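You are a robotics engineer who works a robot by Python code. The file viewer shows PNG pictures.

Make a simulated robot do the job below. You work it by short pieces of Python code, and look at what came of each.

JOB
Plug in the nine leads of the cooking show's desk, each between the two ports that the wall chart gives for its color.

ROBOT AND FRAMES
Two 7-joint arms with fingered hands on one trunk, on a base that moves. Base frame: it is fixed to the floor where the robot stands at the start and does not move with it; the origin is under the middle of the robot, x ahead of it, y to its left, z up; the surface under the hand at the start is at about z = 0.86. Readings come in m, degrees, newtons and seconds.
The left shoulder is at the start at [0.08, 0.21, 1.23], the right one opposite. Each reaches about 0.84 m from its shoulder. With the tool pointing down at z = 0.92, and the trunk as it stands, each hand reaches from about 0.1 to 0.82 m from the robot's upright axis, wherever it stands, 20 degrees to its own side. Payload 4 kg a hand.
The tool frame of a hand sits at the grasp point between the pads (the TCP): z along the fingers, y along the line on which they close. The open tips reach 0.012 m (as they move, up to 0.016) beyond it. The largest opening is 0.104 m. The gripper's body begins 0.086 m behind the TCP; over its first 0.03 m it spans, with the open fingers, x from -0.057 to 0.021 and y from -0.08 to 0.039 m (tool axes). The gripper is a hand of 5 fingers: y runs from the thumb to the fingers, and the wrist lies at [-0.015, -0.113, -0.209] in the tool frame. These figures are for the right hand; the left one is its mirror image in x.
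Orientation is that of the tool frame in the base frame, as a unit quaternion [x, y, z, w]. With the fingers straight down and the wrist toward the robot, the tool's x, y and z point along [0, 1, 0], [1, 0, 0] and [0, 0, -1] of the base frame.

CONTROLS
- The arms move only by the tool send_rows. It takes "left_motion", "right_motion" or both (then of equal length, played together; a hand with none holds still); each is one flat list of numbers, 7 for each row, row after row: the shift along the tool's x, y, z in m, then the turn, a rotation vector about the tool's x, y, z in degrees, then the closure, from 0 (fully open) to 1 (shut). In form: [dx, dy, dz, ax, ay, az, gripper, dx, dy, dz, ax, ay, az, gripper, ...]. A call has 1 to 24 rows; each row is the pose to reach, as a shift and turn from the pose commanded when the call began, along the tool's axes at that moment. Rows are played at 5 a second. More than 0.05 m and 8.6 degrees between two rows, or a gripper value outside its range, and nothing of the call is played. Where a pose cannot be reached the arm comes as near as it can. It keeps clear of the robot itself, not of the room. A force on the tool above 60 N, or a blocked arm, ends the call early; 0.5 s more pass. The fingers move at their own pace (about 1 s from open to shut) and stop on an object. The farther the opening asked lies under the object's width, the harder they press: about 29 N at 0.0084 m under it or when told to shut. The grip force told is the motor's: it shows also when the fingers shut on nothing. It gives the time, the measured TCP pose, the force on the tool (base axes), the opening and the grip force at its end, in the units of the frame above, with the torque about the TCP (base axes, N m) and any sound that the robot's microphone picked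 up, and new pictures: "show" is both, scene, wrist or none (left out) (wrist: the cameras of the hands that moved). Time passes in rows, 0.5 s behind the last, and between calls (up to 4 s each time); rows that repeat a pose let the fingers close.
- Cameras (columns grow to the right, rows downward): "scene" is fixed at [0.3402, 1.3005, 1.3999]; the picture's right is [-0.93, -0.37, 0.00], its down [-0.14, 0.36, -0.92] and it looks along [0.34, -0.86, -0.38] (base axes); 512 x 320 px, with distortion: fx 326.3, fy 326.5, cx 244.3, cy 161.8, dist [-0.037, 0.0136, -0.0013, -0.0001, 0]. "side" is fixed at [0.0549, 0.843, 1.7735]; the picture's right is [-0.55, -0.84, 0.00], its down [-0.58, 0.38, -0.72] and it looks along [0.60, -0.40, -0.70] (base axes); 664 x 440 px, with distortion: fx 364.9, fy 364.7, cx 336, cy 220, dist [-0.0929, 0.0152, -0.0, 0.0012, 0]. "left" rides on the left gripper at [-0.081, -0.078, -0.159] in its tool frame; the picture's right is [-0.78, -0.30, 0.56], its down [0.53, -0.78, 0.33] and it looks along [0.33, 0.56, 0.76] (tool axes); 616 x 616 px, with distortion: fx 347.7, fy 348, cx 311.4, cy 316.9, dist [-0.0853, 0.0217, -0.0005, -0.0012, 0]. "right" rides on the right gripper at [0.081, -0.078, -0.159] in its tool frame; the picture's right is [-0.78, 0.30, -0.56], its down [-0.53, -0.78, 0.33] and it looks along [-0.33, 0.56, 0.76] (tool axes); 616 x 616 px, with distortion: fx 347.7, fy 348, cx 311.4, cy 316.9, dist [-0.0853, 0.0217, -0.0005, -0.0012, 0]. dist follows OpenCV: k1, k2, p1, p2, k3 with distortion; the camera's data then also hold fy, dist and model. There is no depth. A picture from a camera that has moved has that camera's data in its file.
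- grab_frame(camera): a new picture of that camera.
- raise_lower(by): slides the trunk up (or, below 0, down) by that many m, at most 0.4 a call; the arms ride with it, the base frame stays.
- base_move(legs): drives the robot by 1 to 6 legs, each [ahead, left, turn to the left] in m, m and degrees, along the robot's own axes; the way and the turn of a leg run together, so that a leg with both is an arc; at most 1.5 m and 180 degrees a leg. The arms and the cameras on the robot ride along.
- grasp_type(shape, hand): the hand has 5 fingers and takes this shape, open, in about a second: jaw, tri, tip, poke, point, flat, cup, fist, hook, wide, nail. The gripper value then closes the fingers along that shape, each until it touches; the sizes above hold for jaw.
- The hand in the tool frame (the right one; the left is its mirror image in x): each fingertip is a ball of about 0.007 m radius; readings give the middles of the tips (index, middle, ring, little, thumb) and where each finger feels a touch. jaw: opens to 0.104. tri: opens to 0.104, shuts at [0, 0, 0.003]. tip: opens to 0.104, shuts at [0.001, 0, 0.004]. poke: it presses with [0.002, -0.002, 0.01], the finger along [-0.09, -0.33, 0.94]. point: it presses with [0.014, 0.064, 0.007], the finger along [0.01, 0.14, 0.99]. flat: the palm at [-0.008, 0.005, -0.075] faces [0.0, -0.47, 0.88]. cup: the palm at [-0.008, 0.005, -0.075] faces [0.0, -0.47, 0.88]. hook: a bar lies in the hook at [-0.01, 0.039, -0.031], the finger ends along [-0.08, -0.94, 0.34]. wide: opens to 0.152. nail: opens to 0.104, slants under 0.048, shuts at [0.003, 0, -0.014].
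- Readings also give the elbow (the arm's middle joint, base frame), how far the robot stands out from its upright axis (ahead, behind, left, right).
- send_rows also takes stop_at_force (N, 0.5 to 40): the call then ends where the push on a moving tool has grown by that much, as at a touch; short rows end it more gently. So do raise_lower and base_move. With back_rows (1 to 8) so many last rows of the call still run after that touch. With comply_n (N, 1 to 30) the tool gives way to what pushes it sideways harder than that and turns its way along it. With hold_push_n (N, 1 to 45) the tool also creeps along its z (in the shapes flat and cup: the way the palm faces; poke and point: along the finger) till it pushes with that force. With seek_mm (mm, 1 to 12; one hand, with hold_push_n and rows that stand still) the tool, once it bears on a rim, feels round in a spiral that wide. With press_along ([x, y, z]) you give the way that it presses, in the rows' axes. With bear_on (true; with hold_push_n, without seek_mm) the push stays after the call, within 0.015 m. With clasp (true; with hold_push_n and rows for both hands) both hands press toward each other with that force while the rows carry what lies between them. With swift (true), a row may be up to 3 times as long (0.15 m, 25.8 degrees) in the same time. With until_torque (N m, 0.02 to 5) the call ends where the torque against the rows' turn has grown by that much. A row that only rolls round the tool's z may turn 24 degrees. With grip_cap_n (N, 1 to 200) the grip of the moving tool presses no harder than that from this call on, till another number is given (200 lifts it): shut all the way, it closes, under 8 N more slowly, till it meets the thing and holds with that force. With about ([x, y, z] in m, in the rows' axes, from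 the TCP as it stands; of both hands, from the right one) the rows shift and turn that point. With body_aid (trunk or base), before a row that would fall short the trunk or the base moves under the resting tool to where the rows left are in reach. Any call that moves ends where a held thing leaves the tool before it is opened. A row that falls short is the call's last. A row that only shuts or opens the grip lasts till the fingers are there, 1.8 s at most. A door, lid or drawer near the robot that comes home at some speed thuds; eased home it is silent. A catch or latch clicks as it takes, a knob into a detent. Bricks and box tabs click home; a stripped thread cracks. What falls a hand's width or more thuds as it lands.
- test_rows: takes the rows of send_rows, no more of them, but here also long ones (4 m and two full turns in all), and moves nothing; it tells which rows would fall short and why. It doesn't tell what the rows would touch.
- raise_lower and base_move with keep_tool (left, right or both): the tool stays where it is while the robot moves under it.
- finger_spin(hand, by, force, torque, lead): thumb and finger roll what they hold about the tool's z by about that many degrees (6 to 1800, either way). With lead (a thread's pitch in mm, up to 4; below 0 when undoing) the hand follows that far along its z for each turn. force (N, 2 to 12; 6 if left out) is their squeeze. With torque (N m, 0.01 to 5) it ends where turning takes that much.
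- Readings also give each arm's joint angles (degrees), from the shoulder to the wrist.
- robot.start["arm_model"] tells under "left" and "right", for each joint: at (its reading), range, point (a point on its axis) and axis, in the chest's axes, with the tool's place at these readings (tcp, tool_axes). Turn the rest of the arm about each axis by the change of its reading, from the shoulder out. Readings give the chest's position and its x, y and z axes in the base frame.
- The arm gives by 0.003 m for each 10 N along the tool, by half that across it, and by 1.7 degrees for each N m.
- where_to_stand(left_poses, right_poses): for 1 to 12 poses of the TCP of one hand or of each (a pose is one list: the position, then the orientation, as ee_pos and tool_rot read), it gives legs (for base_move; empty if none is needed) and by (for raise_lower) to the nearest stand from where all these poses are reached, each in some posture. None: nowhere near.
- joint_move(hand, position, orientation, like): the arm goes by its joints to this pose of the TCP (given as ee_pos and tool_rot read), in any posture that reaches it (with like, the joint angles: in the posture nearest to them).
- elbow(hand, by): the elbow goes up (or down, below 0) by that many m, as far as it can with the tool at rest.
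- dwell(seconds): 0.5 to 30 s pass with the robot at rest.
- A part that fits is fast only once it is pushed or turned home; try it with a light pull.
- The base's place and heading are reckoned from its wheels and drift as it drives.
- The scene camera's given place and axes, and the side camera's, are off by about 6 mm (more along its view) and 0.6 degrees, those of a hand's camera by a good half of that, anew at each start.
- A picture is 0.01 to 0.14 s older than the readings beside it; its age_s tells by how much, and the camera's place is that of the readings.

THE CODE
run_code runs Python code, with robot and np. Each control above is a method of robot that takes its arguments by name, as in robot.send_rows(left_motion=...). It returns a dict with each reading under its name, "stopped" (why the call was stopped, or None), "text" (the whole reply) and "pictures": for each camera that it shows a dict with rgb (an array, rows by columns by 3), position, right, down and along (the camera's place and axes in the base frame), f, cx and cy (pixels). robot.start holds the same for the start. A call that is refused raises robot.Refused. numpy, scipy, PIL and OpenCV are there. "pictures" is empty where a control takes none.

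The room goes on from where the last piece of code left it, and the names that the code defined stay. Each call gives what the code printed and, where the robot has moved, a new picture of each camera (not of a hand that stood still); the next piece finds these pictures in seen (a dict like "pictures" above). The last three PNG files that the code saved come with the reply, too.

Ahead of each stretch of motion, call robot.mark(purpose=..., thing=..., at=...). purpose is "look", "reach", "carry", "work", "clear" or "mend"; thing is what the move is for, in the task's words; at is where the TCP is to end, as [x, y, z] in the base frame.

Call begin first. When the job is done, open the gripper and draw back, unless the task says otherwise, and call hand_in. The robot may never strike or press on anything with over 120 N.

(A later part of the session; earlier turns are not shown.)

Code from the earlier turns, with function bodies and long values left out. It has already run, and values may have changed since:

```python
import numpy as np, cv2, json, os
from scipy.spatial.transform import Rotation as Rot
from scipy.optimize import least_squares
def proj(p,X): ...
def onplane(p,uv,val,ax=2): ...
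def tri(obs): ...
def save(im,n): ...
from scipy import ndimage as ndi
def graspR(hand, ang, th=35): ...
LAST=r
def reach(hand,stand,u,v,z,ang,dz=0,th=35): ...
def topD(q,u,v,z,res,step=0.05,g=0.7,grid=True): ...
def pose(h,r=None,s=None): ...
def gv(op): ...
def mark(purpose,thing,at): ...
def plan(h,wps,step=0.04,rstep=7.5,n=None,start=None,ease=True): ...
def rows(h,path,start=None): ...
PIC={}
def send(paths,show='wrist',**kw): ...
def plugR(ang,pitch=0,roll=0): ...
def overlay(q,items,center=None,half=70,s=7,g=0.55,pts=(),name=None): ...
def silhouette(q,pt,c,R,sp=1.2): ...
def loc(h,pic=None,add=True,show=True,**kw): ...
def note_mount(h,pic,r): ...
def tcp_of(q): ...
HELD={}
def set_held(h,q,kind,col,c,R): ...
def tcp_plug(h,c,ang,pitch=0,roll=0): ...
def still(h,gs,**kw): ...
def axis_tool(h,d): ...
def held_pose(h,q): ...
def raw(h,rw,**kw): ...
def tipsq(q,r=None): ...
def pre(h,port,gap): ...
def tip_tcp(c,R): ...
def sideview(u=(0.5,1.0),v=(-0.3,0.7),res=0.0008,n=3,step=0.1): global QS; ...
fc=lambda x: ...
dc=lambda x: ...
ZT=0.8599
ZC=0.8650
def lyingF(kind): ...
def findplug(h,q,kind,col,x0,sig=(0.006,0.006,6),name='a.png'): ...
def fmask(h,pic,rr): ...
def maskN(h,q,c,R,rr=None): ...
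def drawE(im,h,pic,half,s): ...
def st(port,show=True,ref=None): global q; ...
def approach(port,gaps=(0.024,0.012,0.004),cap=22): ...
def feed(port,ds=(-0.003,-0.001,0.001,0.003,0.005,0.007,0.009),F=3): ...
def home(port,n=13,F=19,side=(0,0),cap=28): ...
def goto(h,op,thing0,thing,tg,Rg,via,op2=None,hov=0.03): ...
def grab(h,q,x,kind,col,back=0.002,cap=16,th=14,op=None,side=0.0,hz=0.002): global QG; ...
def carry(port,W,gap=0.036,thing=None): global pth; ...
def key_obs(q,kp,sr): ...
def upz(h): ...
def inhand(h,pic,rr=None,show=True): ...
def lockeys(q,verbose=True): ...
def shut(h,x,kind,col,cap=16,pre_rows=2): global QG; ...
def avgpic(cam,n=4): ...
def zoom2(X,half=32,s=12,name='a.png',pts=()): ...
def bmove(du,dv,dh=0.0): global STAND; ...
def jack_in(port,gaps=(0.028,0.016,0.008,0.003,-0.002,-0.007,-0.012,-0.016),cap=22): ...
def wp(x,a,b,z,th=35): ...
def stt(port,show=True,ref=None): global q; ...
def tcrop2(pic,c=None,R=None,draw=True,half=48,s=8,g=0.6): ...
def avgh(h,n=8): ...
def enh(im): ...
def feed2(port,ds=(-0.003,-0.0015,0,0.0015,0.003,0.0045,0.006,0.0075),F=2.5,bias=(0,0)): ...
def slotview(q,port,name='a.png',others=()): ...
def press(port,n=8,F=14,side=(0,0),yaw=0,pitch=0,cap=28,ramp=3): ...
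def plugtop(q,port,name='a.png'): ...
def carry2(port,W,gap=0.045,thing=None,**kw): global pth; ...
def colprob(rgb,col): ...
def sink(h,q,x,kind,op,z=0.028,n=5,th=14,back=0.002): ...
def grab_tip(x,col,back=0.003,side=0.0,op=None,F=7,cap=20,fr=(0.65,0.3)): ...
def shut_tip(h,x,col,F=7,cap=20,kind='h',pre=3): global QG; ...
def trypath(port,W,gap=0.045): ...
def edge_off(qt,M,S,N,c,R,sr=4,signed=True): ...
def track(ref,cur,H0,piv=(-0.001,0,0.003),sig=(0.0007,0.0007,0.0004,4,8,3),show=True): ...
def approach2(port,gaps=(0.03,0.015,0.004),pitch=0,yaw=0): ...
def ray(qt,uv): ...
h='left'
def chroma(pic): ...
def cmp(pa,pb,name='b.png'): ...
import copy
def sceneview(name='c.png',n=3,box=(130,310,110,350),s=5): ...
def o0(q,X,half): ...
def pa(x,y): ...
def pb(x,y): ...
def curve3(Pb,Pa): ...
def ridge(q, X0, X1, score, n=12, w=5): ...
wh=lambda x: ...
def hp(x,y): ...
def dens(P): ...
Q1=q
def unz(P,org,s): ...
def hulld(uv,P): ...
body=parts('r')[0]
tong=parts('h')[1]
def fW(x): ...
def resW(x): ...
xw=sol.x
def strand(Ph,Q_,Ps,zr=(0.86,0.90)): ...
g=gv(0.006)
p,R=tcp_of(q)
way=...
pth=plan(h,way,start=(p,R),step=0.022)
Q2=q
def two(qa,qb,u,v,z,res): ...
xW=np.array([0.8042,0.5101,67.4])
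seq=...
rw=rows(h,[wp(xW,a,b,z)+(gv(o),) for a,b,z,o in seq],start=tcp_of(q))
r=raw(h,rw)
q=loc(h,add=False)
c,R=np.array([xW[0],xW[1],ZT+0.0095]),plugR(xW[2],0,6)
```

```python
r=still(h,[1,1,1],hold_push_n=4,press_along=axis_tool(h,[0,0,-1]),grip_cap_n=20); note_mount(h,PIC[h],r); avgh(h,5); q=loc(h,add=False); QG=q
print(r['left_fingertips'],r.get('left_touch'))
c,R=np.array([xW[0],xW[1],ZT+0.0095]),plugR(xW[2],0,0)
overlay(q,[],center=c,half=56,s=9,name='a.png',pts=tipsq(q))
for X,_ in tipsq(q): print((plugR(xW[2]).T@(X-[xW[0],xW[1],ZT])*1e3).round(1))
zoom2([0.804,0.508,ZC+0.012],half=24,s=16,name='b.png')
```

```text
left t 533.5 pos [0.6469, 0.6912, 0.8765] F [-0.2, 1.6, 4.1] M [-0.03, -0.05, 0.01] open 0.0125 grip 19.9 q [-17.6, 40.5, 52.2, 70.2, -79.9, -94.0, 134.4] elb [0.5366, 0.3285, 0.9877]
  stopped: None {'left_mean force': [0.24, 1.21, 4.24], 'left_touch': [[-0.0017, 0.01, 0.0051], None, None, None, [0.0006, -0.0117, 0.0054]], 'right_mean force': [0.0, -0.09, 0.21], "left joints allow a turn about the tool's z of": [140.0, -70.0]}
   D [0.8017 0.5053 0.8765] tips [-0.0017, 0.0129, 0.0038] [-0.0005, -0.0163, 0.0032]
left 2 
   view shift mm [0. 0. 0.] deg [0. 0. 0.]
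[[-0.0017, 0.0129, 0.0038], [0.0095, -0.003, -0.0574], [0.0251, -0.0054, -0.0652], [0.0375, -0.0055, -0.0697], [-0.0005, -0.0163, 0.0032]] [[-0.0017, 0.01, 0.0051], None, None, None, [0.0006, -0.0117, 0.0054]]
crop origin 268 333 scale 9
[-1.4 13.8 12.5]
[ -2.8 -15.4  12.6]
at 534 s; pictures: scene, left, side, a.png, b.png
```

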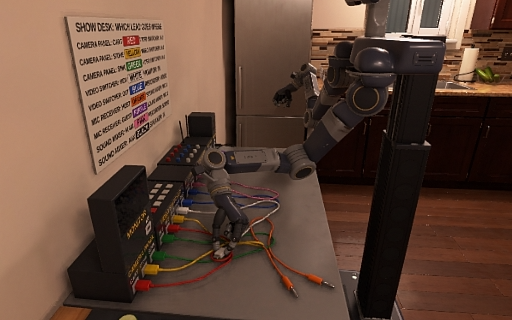

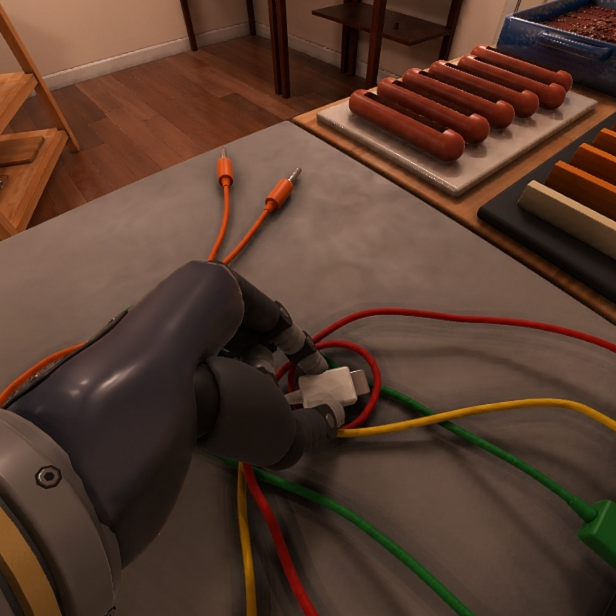

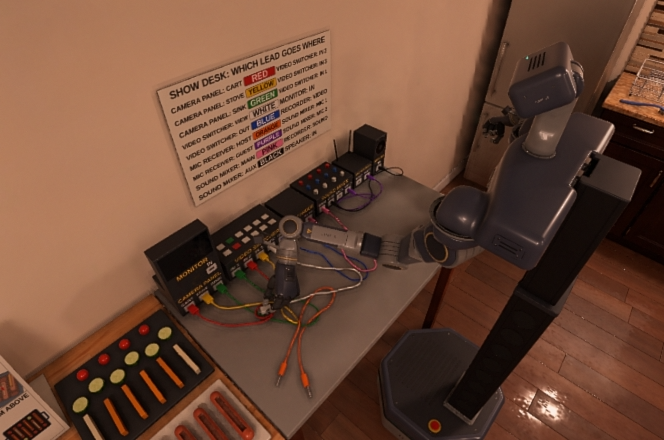

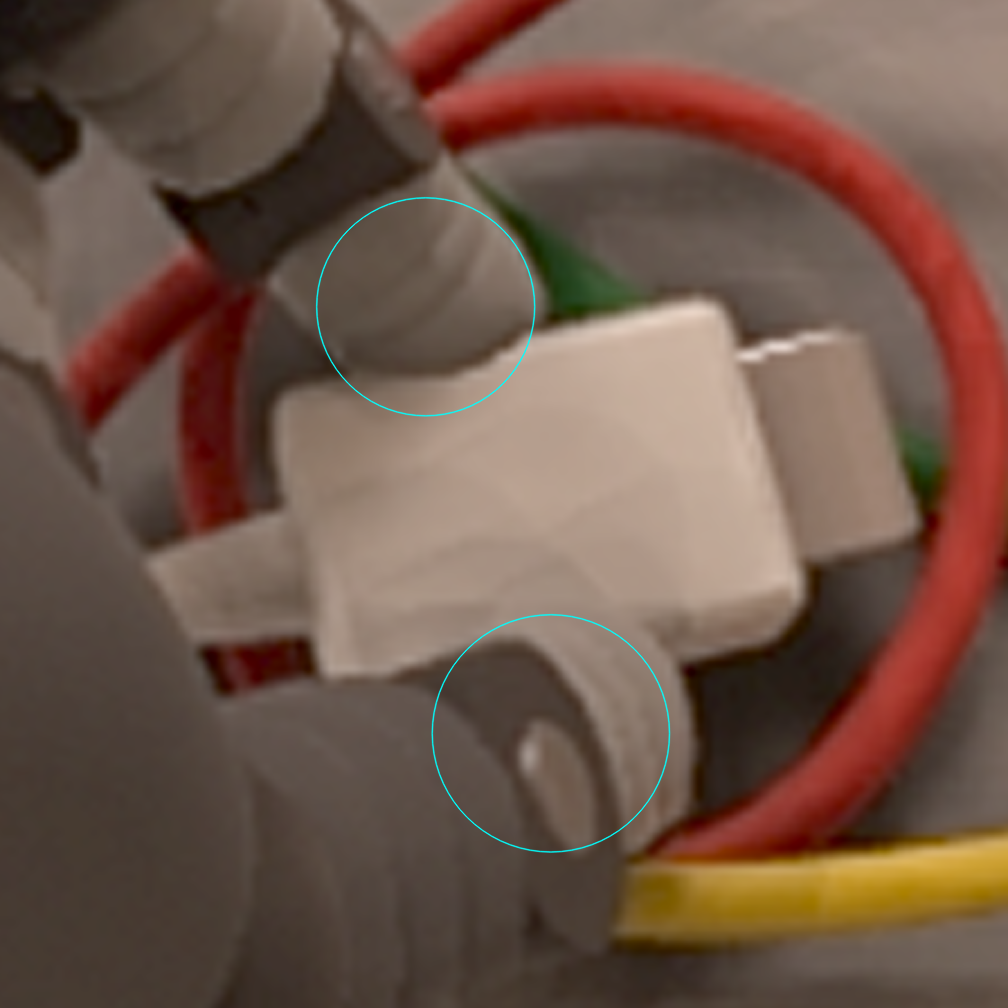

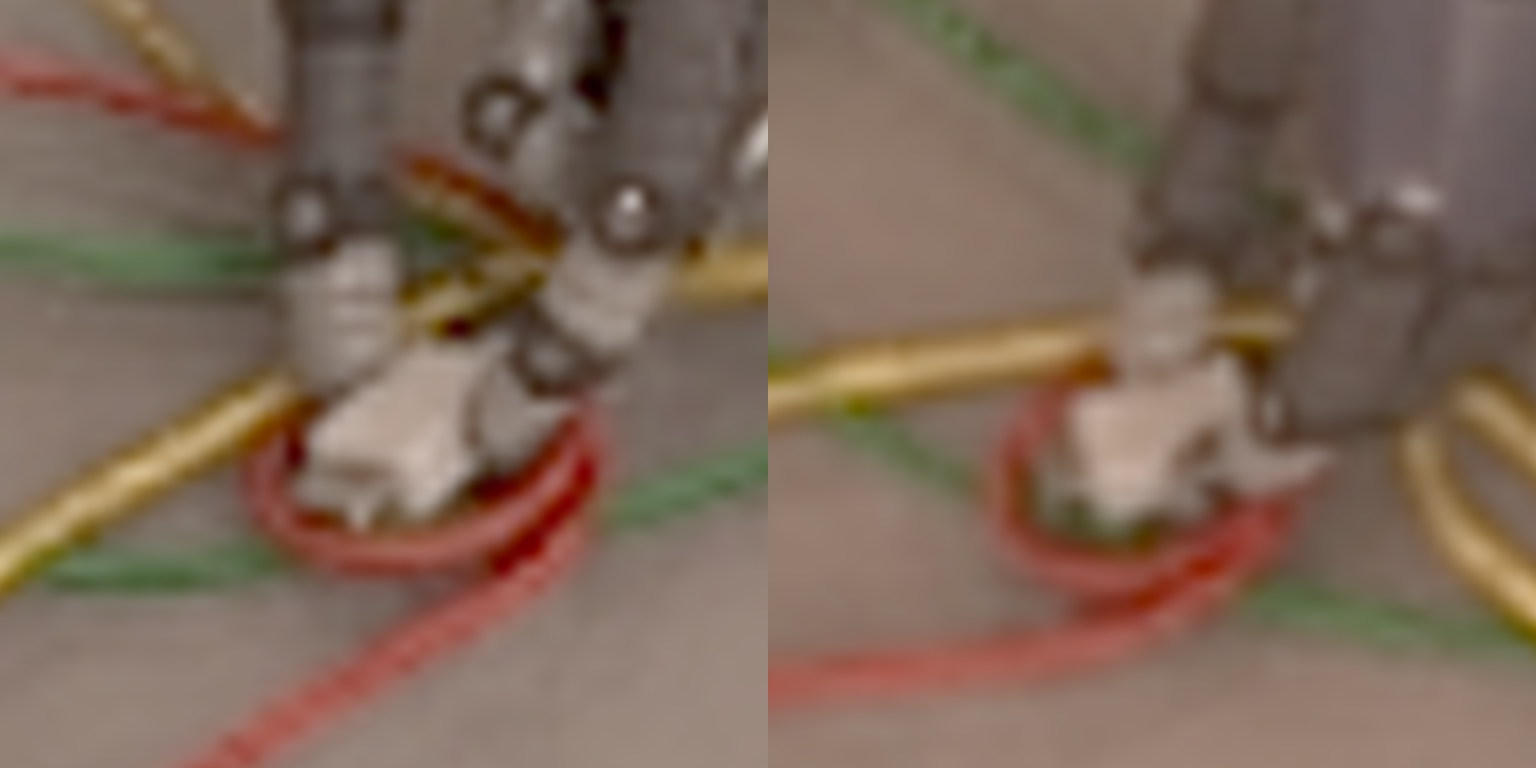

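```python
def fit6(q_,c0,R0,sig=(0.002,0.002,0.0015,4,5,6),M=None,search=(3,2,1.5),tongue=True,bias=0.0,show='a.png',drop=None):
    M=q_['rgb'].astype(np.float32).mean(2) if M is None else M; sig=np.array(sig); x=np.zeros(6)
    F=lambda x:(c0+R0@x[:3],R0@plugR(x[3],x[4],x[5]))
    mk=cv2.dilate(fmask(h,q_,LAST),np.ones((3,3),np.uint8)); cv2.circle(mk,tuple(proj(q_,tipsq(q_)[0][0]).round().astype(int)),14,1,-1)
    for sr in search:
        c,R=F(x); SS=[];NN=[];EE=[]
        hb=cv2.convexHull(proj(q_,body@R.T+c).astype(np.float32))
        for i,pt in enumerate([body,tong] if tongue else [body]):
            S,N=silhouette(q_,pt,c,R); uv,tt,sg,ok=edge_off(q_,M,S,N,c,R,sr,signed=False)
            ok&=ndi.map_coordinates(mk.astype(float),[uv[:,1],uv[:,0]],order=1)<0.3; ok&=sg>0.25*np.percentile(sg,75)
            if i==1: ok&=np.array([cv2.pointPolygonTest(hb,(float(a),float(b)),True) for a,b in uv])<-2
            else: ok&=~((S[:,0]<-0.012)&(np.abs(S[:,1])<0.0055))
            if drop is not None: ok&=~drop(S,N,i)
            SS.append(S[ok]);NN.append(N[ok]);EE.append((uv+(tt-bias)[:,None]*N)[ok])
        S,N,E=np.vstack(SS),np.vstack(NN),np.vstack(EE)
        def res(x):
            c,R=F(x); e=((proj(q_,S@R.T+c)-E)*N).sum(1); return np.r_[np.sign(e)*np.sqrt(np.log1p((e/0.35)**2))*0.7,x/sig]
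        sol=least_squares(res,x,x_scale=sig); x=sol.x
    c,R=F(x); sd=np.sqrt(np.diag(np.linalg.inv(sol.jac.T@sol.jac))); e=((proj(q_,S@R.T+c)-E)*N).sum(1)
    print('fit6 d',(x[:3]*1e3).round(2),x[3:].round(1),'sd',(sd[:3]*1e3).round(2),sd[3:].round(1),'n',len(e),'med',np.median(abs(e)).round(2),'| c',c.round(4),'ypr',Rot.from_matrix(R).as_euler('ZYX',degrees=True).round(1))
    if show:
        import io,contextlib
        with contextlib.redirect_stdout(io.StringIO()): im=overlay(q_,[('h',c,R)],center=c,half=48,s=10)
        o=proj(q_,c).astype(int)-48
        for p_ in E: cv2.circle(im,tuple(((p_-o)*10+4.5).round().astype(int)),2,(255,0,255),-1)
        save(im,show)
    return c,R
c,R=fit6(q,np.array([0.8046,0.5105,ZT+0.0095]),plugR(65,0,0),search=(4,3,2,1.5))
set_held(h,q,'h','white',c,R); print('up',upz(h))
for X,_ in tipsq(q): print((R.T@(X-c)*1e3).round(1))
```

```text
fit6 d [ 0.84  0.38 -1.94] [-0.4 -2.7  9.8] sd [0.14 0.3  0.64] [0.5 1.1 2. ] n 108 med 0.15 | c [0.8046 0.5114 0.8675] ypr [64.6  2.7  9.8]
in hand: centre [-1.1 -0.8  9.6] skew yaw,pitch(-up),roll [-2.6  2.7 10.2]
up -0.007214788766425081
[-3.6 14.2  2.4]
[ -3.7 -14.6   7.4]
at 534 s; pictures: a.png
```

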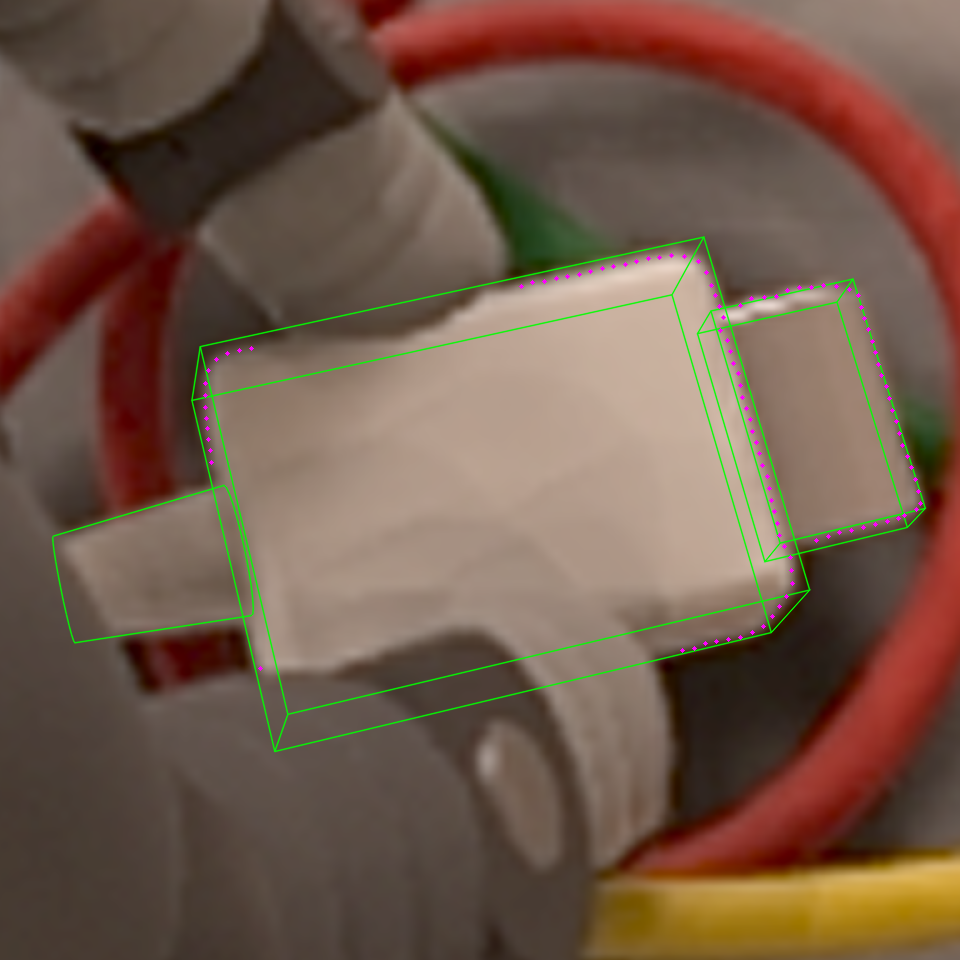

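```python
H0=copy.deepcopy(HELD[h])
d=plugR(66)[:,0]; p,R=pose(h)
def pitched(R,deg): return Rot.from_rotvec(-np.radians(deg)*plugR(66)[:,1]).as_matrix()@R
T=[(p+[0,0,0.004],R),(p+[0,0,0.010]+0.001*d,pitched(R,1.5)),(p+[0,0,0.017]+0.004*d,pitched(R,4)),(p+[0,0,0.024]+0.012*d,pitched(R,7)),(p+[0,0,0.031]+0.024*d,pitched(R,10)),(p+[0,0,0.037]+0.038*d,pitched(R,12)),(p+[0,0,0.040]+0.046*d,pitched(R,12))]
rw=rows(h,[(a,b,1) for a,b in T]); t_=robot.test_rows(left_motion=rw)['text']; print(t_[:200])
if 'every row' in t_:
    mark('carry','white lead, plug to the monitor IN',tcp_plug(h,pre(h,'MON',0.045),0)[0])
    r=raw(h,rw); note_mount(h,PIC[h],r); avgh(h,5); q=loc(h,add=False); print(r['left_fingertips'],r.get('left_touch'))
    c,R=fit6(q,*held_pose(h,q),sig=(0.001,0.001,0.001,5,8,6)); cmp(QG,PIC[h],'b.png'); zoom2([0.80,0.51,ZC+0.02],half=44,s=9,name='c.png')
```

```text
every row is in reach
left fingertips at the last pose, as now bent (base frame): [[0.642, 0.743, 0.912], [0.65, 0.688, 0.947], [0.65, 0.672, 0.94], [0.65, 0.66, 0.934], [0.671, 0.738, 0.912]]
left t 535.7 pos [0.6565, 0.7361, 0.9153] F [0.2, 0.6, -0.6] M [0.03, 0.0, -0.01] open 0.0068 grip 19.5 q [-12.8, 41.2, 47.3, 68.4, -85.0, -88.2, 140.5] elb [0.5418, 0.3478, 0.9895]
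  stopped: None {'left_touch': [[0.0029, 0.0058, 0.0095], None, None, None, [0.0046, -0.0029, 0.0055]], "left joints allow a turn about the tool's z of": [120.0, -60.0]}
   D [0.8226 0.5461 0.9153] F desk [ 0.3  0.5 -0.6]
left 2 
   view shift mm [0. 0. 0.] deg [0. 0. 0.]
[[-0.001, 0.0076, 0.003], [0.0087, -0.0017, -0.0593], [0.0251, -0.0043, -0.0645], [0.0371, -0.0048, -0.0696], [0.0011, -0.005, 0.0003]] [[0.0029, 0.0058, 0.0095], None, None, None, [0.0046, -0.0029, 0.0055]]
fit6 d [ 0.74 -0.19 -0.11] [ 2.6  4.4 -3.4] sd [0.21 0.25 0.78] [0.7 2.1 4. ] n 59 med 0.59 | c [0.8256 0.5553 0.9085] ypr [ 66.4 -14.1   6.4]
at 536 s; pictures: scene, left, side, a.png, b.png, c.png
```

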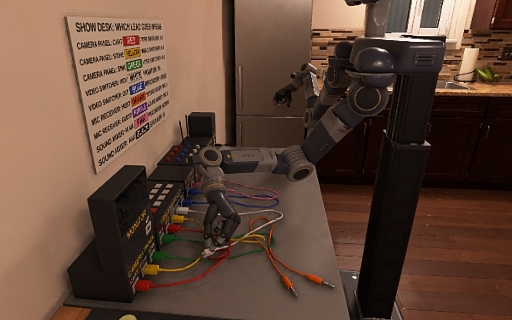

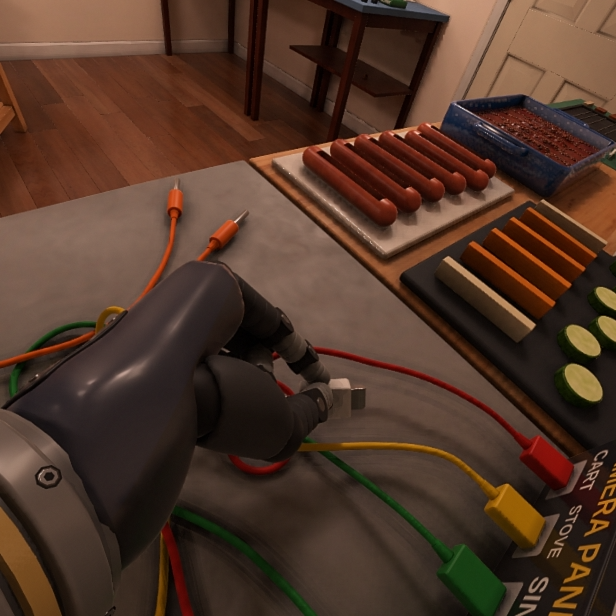

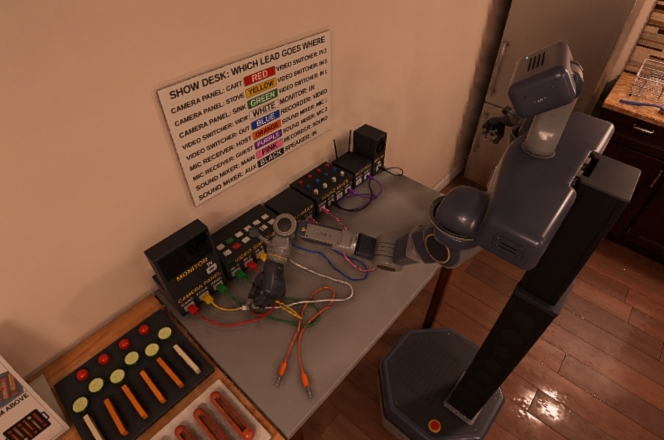

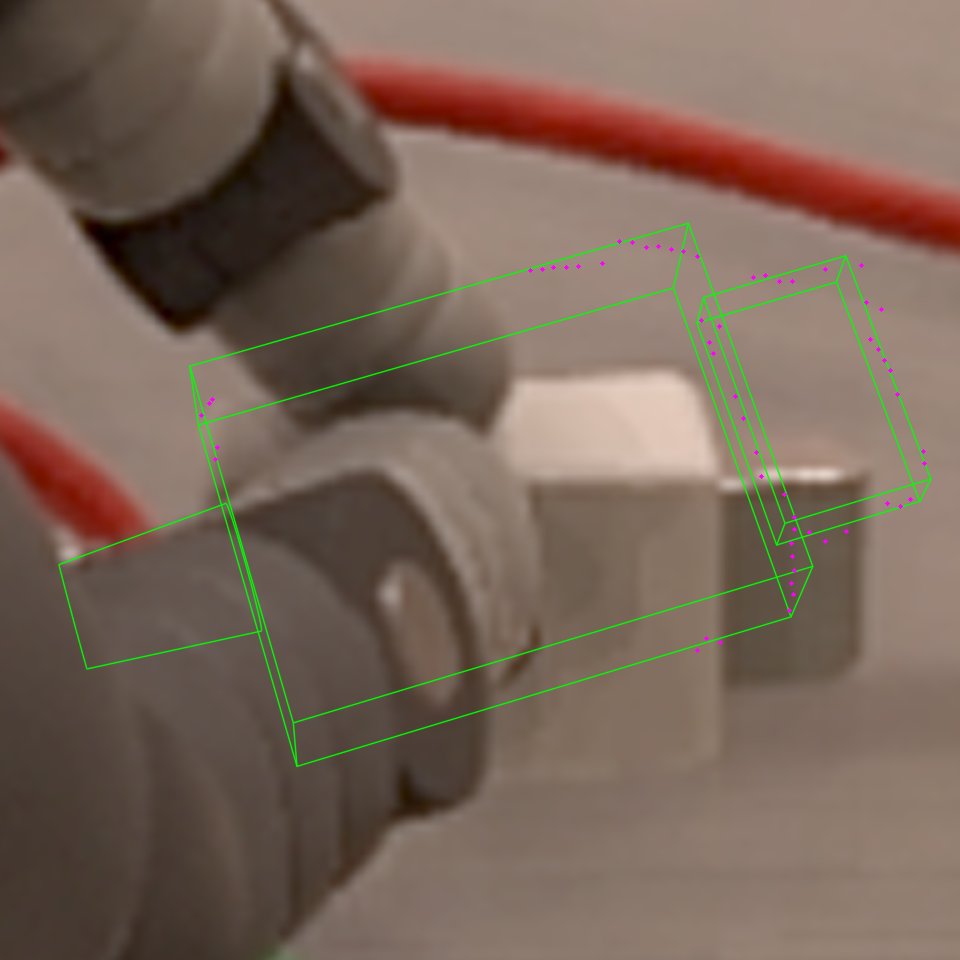

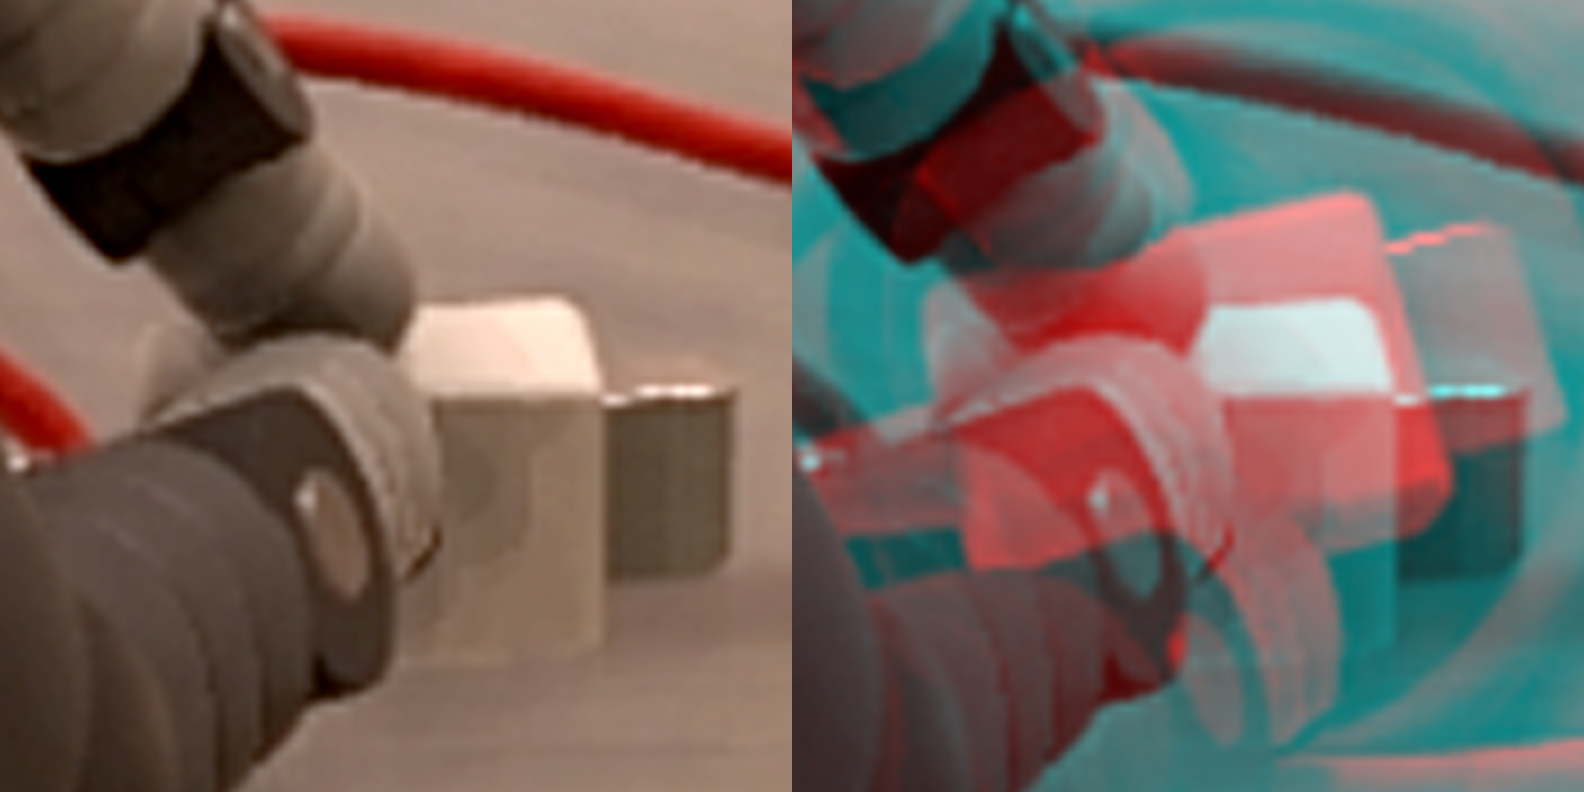

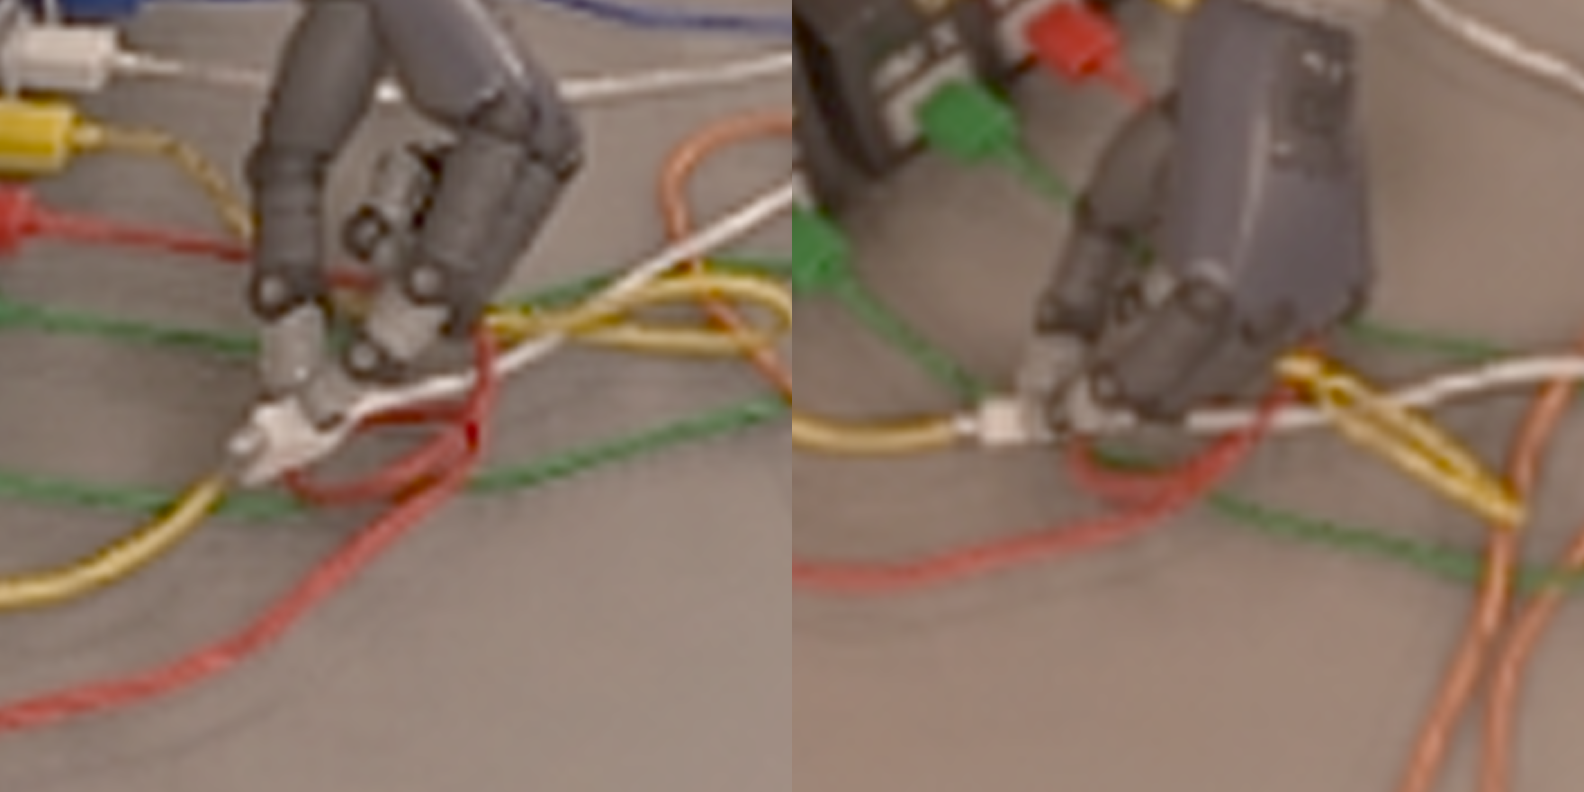

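```python
c0,R0=held_pose(h,q)
best=None
c,R=fit6(q,c0+[0.002,-0.001,-0.004],plugR(58,8,85),sig=(0.004,0.004,0.004,10,12,15),search=(8,5,3,2,1.5))
for X,_ in tipsq(q): print((R.T@(X-c)*1e3).round(1))
for (u,v) in [(0.795,0.635),(0.78,0.62),(0.76,0.60)]:
    print(u,v,[(a,reach('left',(0.349,0.047,0),u,v,0.872,a)) for a in (60,70,80,90,100,110)])
save(sideview(u=(0.55,1.0),v=(0.15,0.72),res=0.0005,n=5,step=0.05),'b.png')
```

```text
fit6 d [ 0.63 -7.68 -3.5 ] [  2.7   6.8 -35.5] sd [0.29 1.03 0.63] [1.4 1.1 4. ] n 85 med 0.14 | c [0.8256 0.5566 0.8967] ypr [ 51.4 -11.2  50.7]
[-5.5 17.3  6.5]
[-5.3  9.4 16.8]
0.795 0.635 [(60, 38), (70, 33), (80, -1), (90, -1), (100, -1), (110, -1)]
0.78 0.62 [(60, 37), (70, 33), (80, 0), (90, 0), (100, -1), (110, -1)]
0.76 0.6 [(60, 35), (70, 32), (80, 7), (90, 8), (100, 7), (110, 3)]
at 536 s; pictures: a.png, b.png
```

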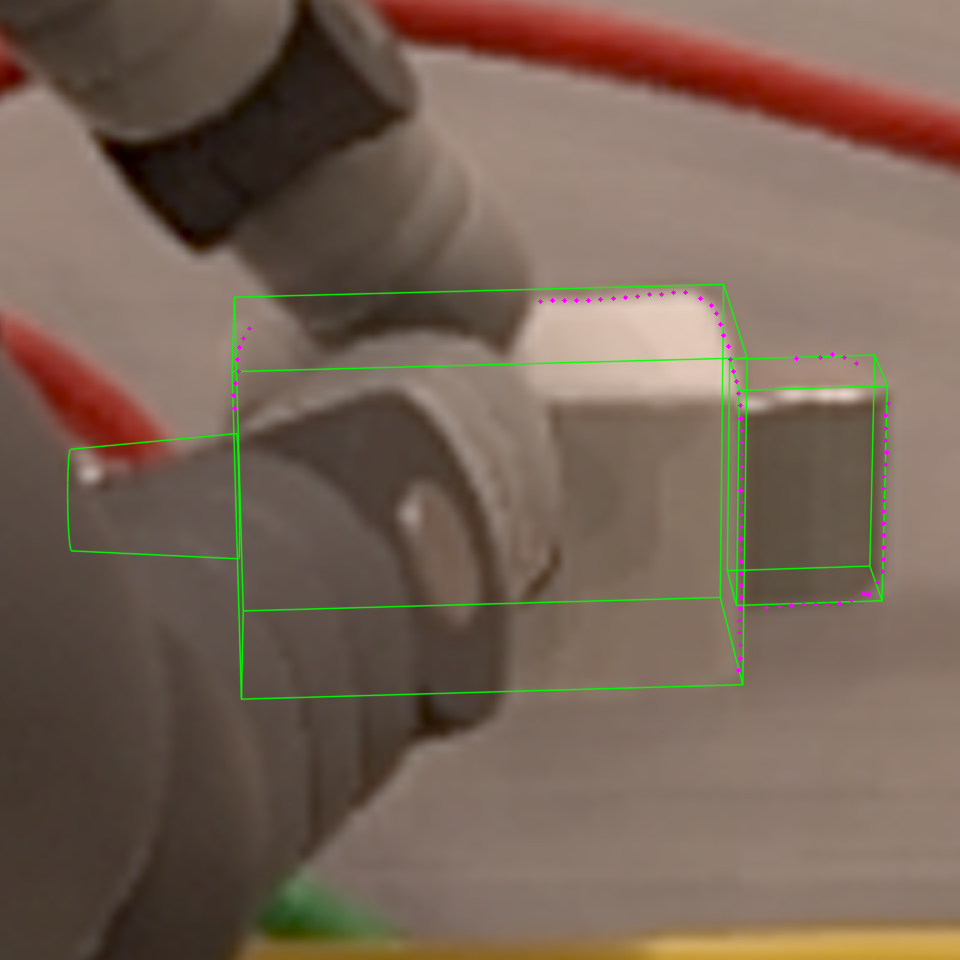

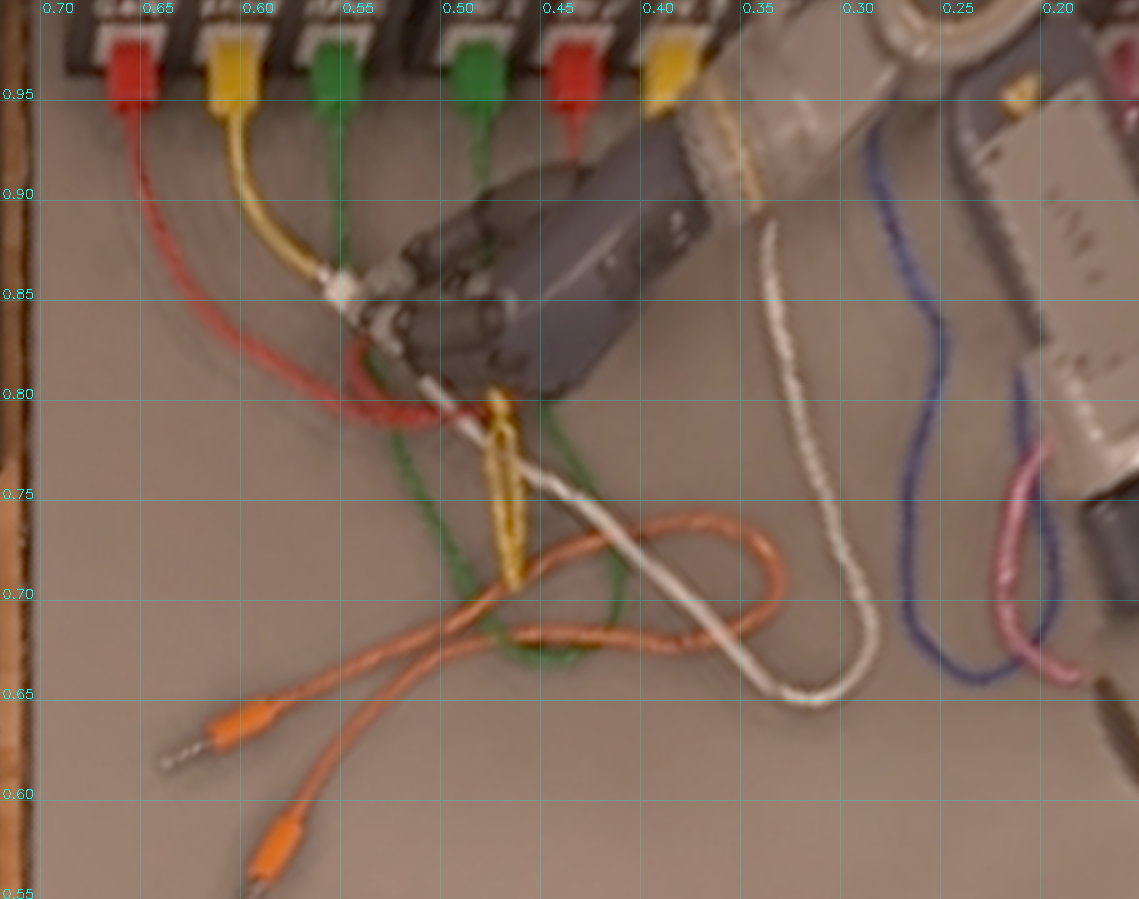

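```python
p,R=pose(h)
def W_(u,v,z,a,th=35): Rg=graspR(h,a,th); return (tip_tcp([u,v,ZT+z],Rg),Rg,1)
way=[W_(0.812,0.60,0.050,69,41),W_(0.802,0.634,0.036,70,35),W_(0.801,0.638,0.028,70,35)]
pth=plan(h,way,step=0.018); print(len(pth))
for a in (70,76,82,88):
    t_=robot.test_rows(left_motion=rows(h,pth+[W_(0.795,0.64,0.010,a)]))['text']; print(a,t_[:260].replace('\n',' | '))
```

```text
7
70 every row is in reach | left fingertips at the last pose, as now bent (base frame): [[0.595, 0.821, 0.869], [0.601, 0.777, 0.914], [0.601, 0.76, 0.91], [0.601, 0.748, 0.907], [0.607, 0.817, 0.871]]
76 every row is in reach | left fingertips at the last pose, as now bent (base frame): [[0.595, 0.821, 0.869], [0.605, 0.777, 0.914], [0.608, 0.76, 0.91], [0.609, 0.748, 0.907], [0.607, 0.817, 0.871]]
82 every row is in reach | left fingertips at the last pose, as now bent (base frame): [[0.595, 0.82, 0.869], [0.61, 0.777, 0.914], [0.614, 0.761, 0.91], [0.616, 0.749, 0.907], [0.608, 0.818, 0.871]]
88 every row is in reach | left fingertips at the last pose, as now bent (base frame): [[0.595, 0.819, 0.869], [0.614, 0.778, 0.914], [0.62, 0.763, 0.91], [0.624, 0.751, 0.907], [0.608, 0.818, 0.871]]
at 536 s; pictures: scene, side
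```

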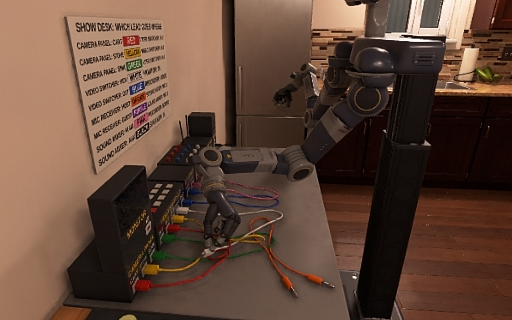

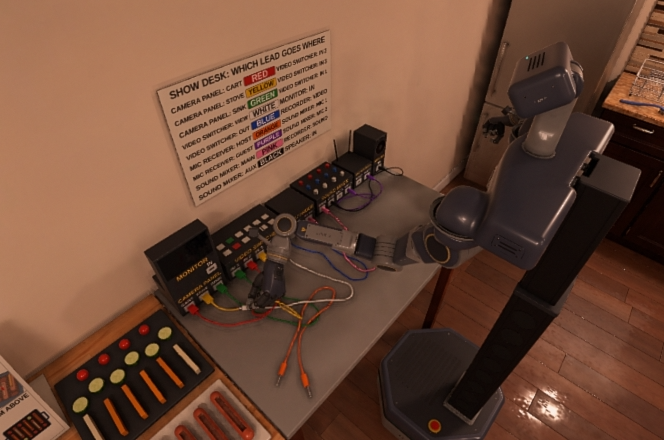

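```python
way=[W_(0.812,0.60,0.050,69,41),W_(0.803,0.632,0.036,73,35),W_(0.802,0.637,0.0265,74,35)]
pth=plan(h,way,step=0.018)
mark('mend','white lead, lay its plug down to grip it anew',pth[-1][0])
g=gv(0.03); pe,Re,_=pth[-1]
pth=pth+[(pe,Re,1),(pe,Re,g),(pe+[0,0,0.003],Re,g),(pe+[0,0,0.008],Re,g)]
r=send({h:pth}); note_mount(h,PIC[h],r); avgh(h,4); q=loc(h,add=False); print(r['left_fingertips'],r.get('left_touch'),r.get('heard'))
overlay(q,[],center=np.array([0.80,0.635,ZC]),half=80,s=6,name='a.png',pts=tipsq(q)); zoom2([0.80,0.60,ZC+0.01],half=44,s=9,name='b.png')
```

```text
left t 538.8 pos [0.6098, 0.8183, 0.8955] F [0.4, -0.6, 0.3] M [0.04, -0.04, 0.02] open 0.033 grip 0.1 q [6.3, 52.1, 50.0, 53.5, -86.0, -86.2, 133.0] elb [0.5699, 0.4199, 1.0305]
  stopped: None {"left joints allow a turn about the tool's z of": [340.0, -60.0]}
   D [0.7988 0.6376 0.8955] err mm [-1.9  2.5 -1.9] deg [ 0.1  0.  -0.3] rows 11
left 2 
   view shift mm [0. 0. 0.] deg [0. 0. 0.]
[[-0.0006, 0.0226, 0.0037], [0.0077, -0.004, -0.047], [0.0245, -0.0065, -0.0552], [0.0361, -0.0076, -0.0625], [0.0001, -0.0243, 0.0031]] None None
crop origin 234 330 scale 6
at 539 s; pictures: scene, left, side, a.png, b.png
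```

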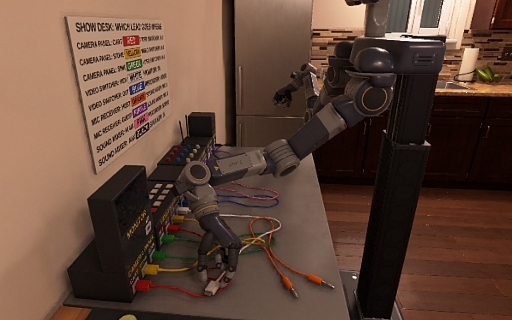

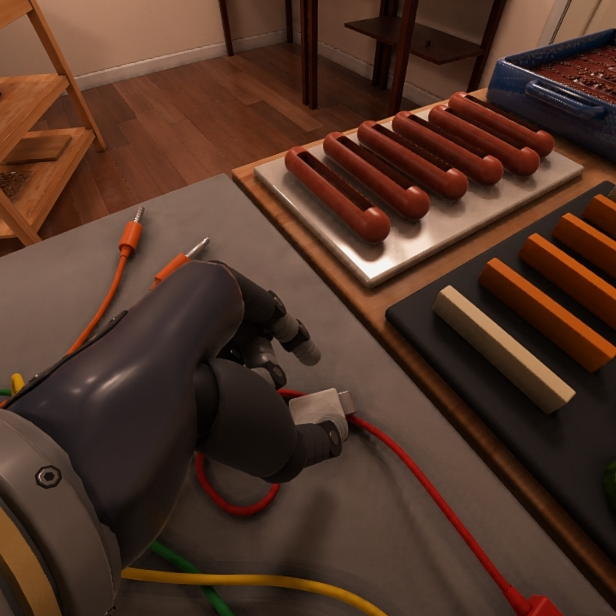

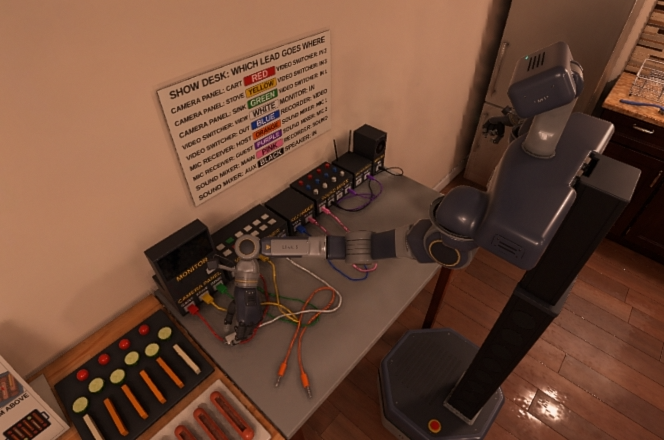

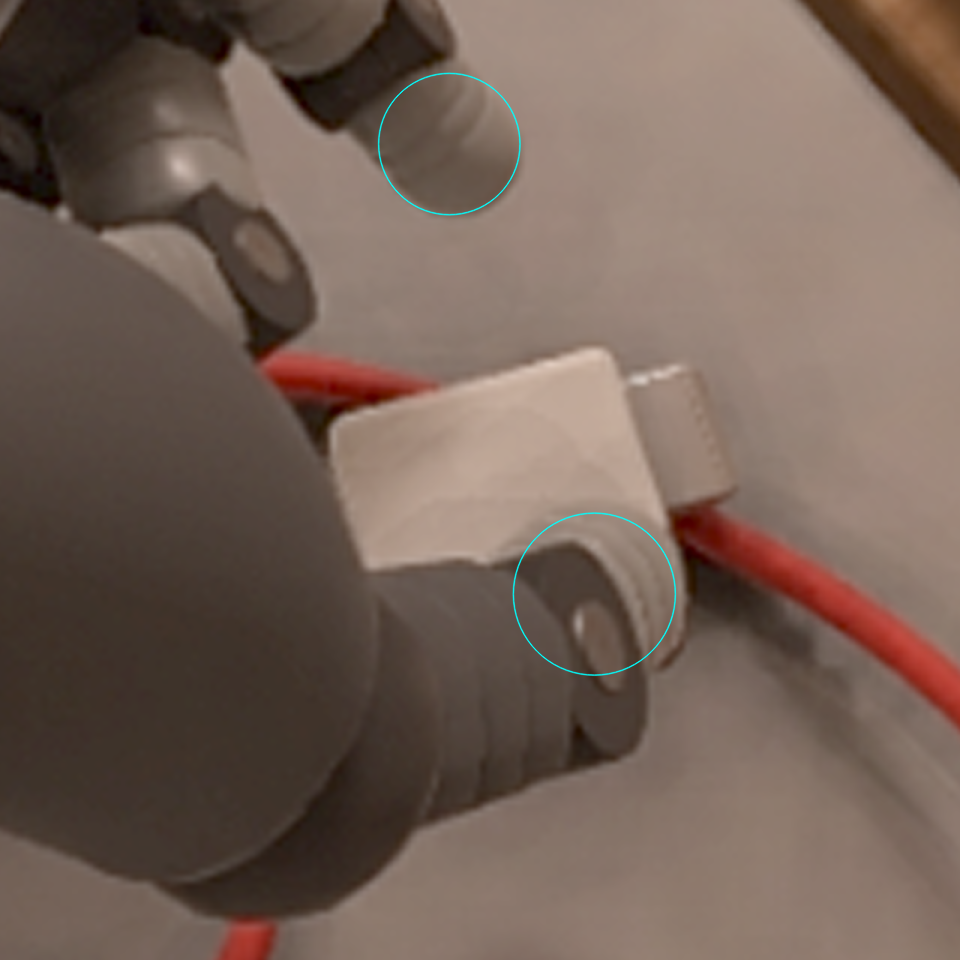

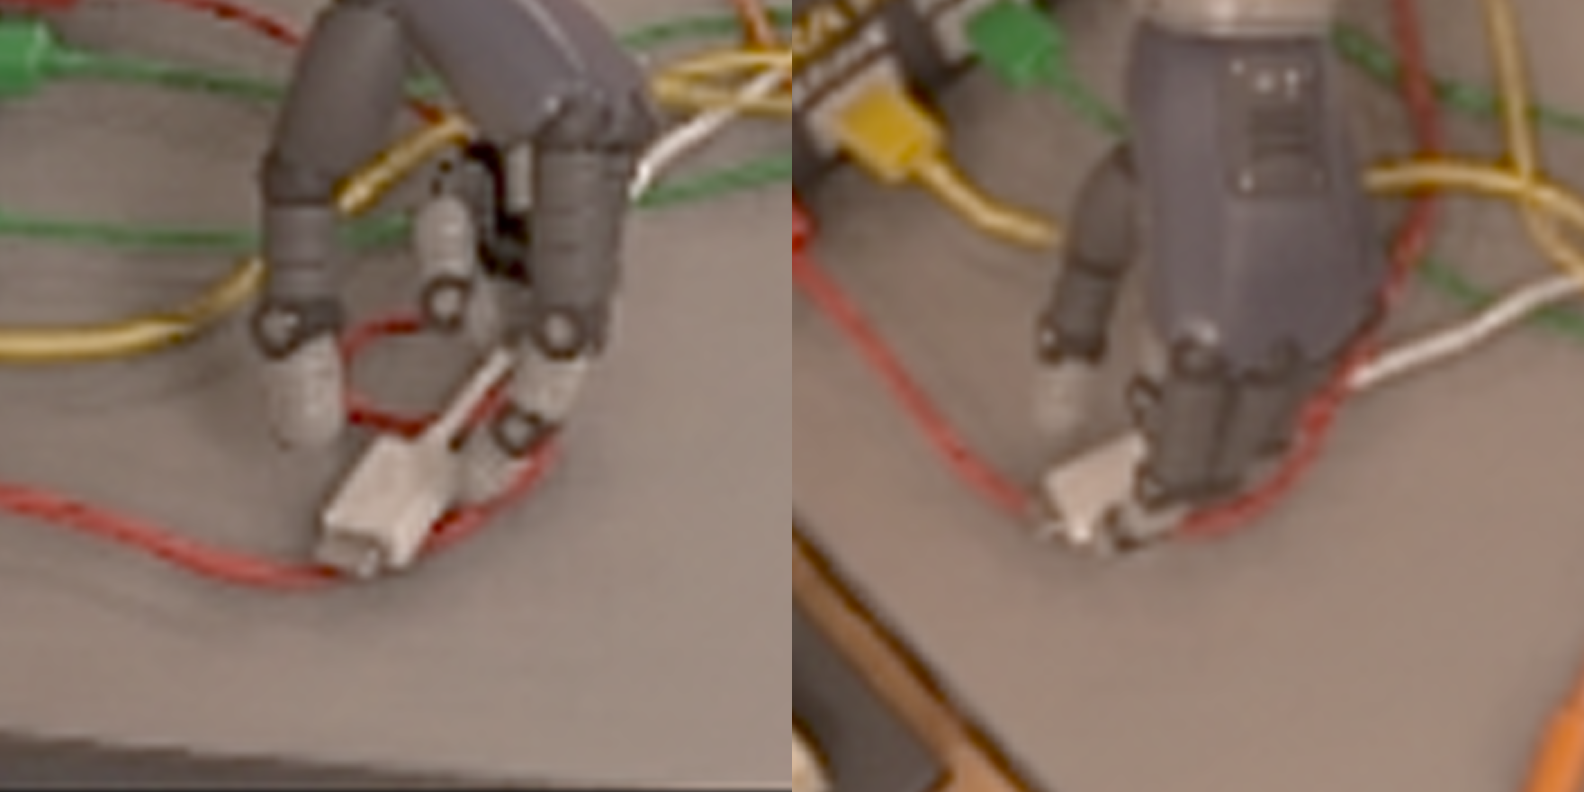

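```python
Q4=q
X0=onplane(q,unz((500,490),(234,330),6),ZT+0.014); print(X0)
c,R=fit6(q,np.array([X0[0],X0[1],ZT+0.0095]),plugR(73,0,8),sig=(0.004,0.004,0.0015,6,6,8),search=(6,4,3,2,1.5))
A=avgpic('scene',6); B=avgpic('side',6)
save(np.hstack([overlay(A,[('h',c,R)],center=c,half=24,s=16,g=0.6,pts=tipsq(q)),overlay(B,[('h',c,R)],center=c,half=24,s=16,g=0.6,pts=tipsq(q))]),'b.png')
save(topD(q,(0.72,0.92),(0.50,0.71),ZT+0.005,0.0002,step=0.02),'c.png')
```

```text
[0.804  0.6343 0.8739]
fit6 d [0.2  1.9  0.61] [  2.7 -12.9   7.7] sd [0.15 0.23 0.92] [0.4 1.2 1.6] n 94 med 0.12 | c [0.8023 0.635  0.8703] ypr [77.5 12.4 15.9]
crop origin 185 265 scale 16
crop origin 207 313 scale 16
at 539 s; pictures: a.png, b.png, c.png
```

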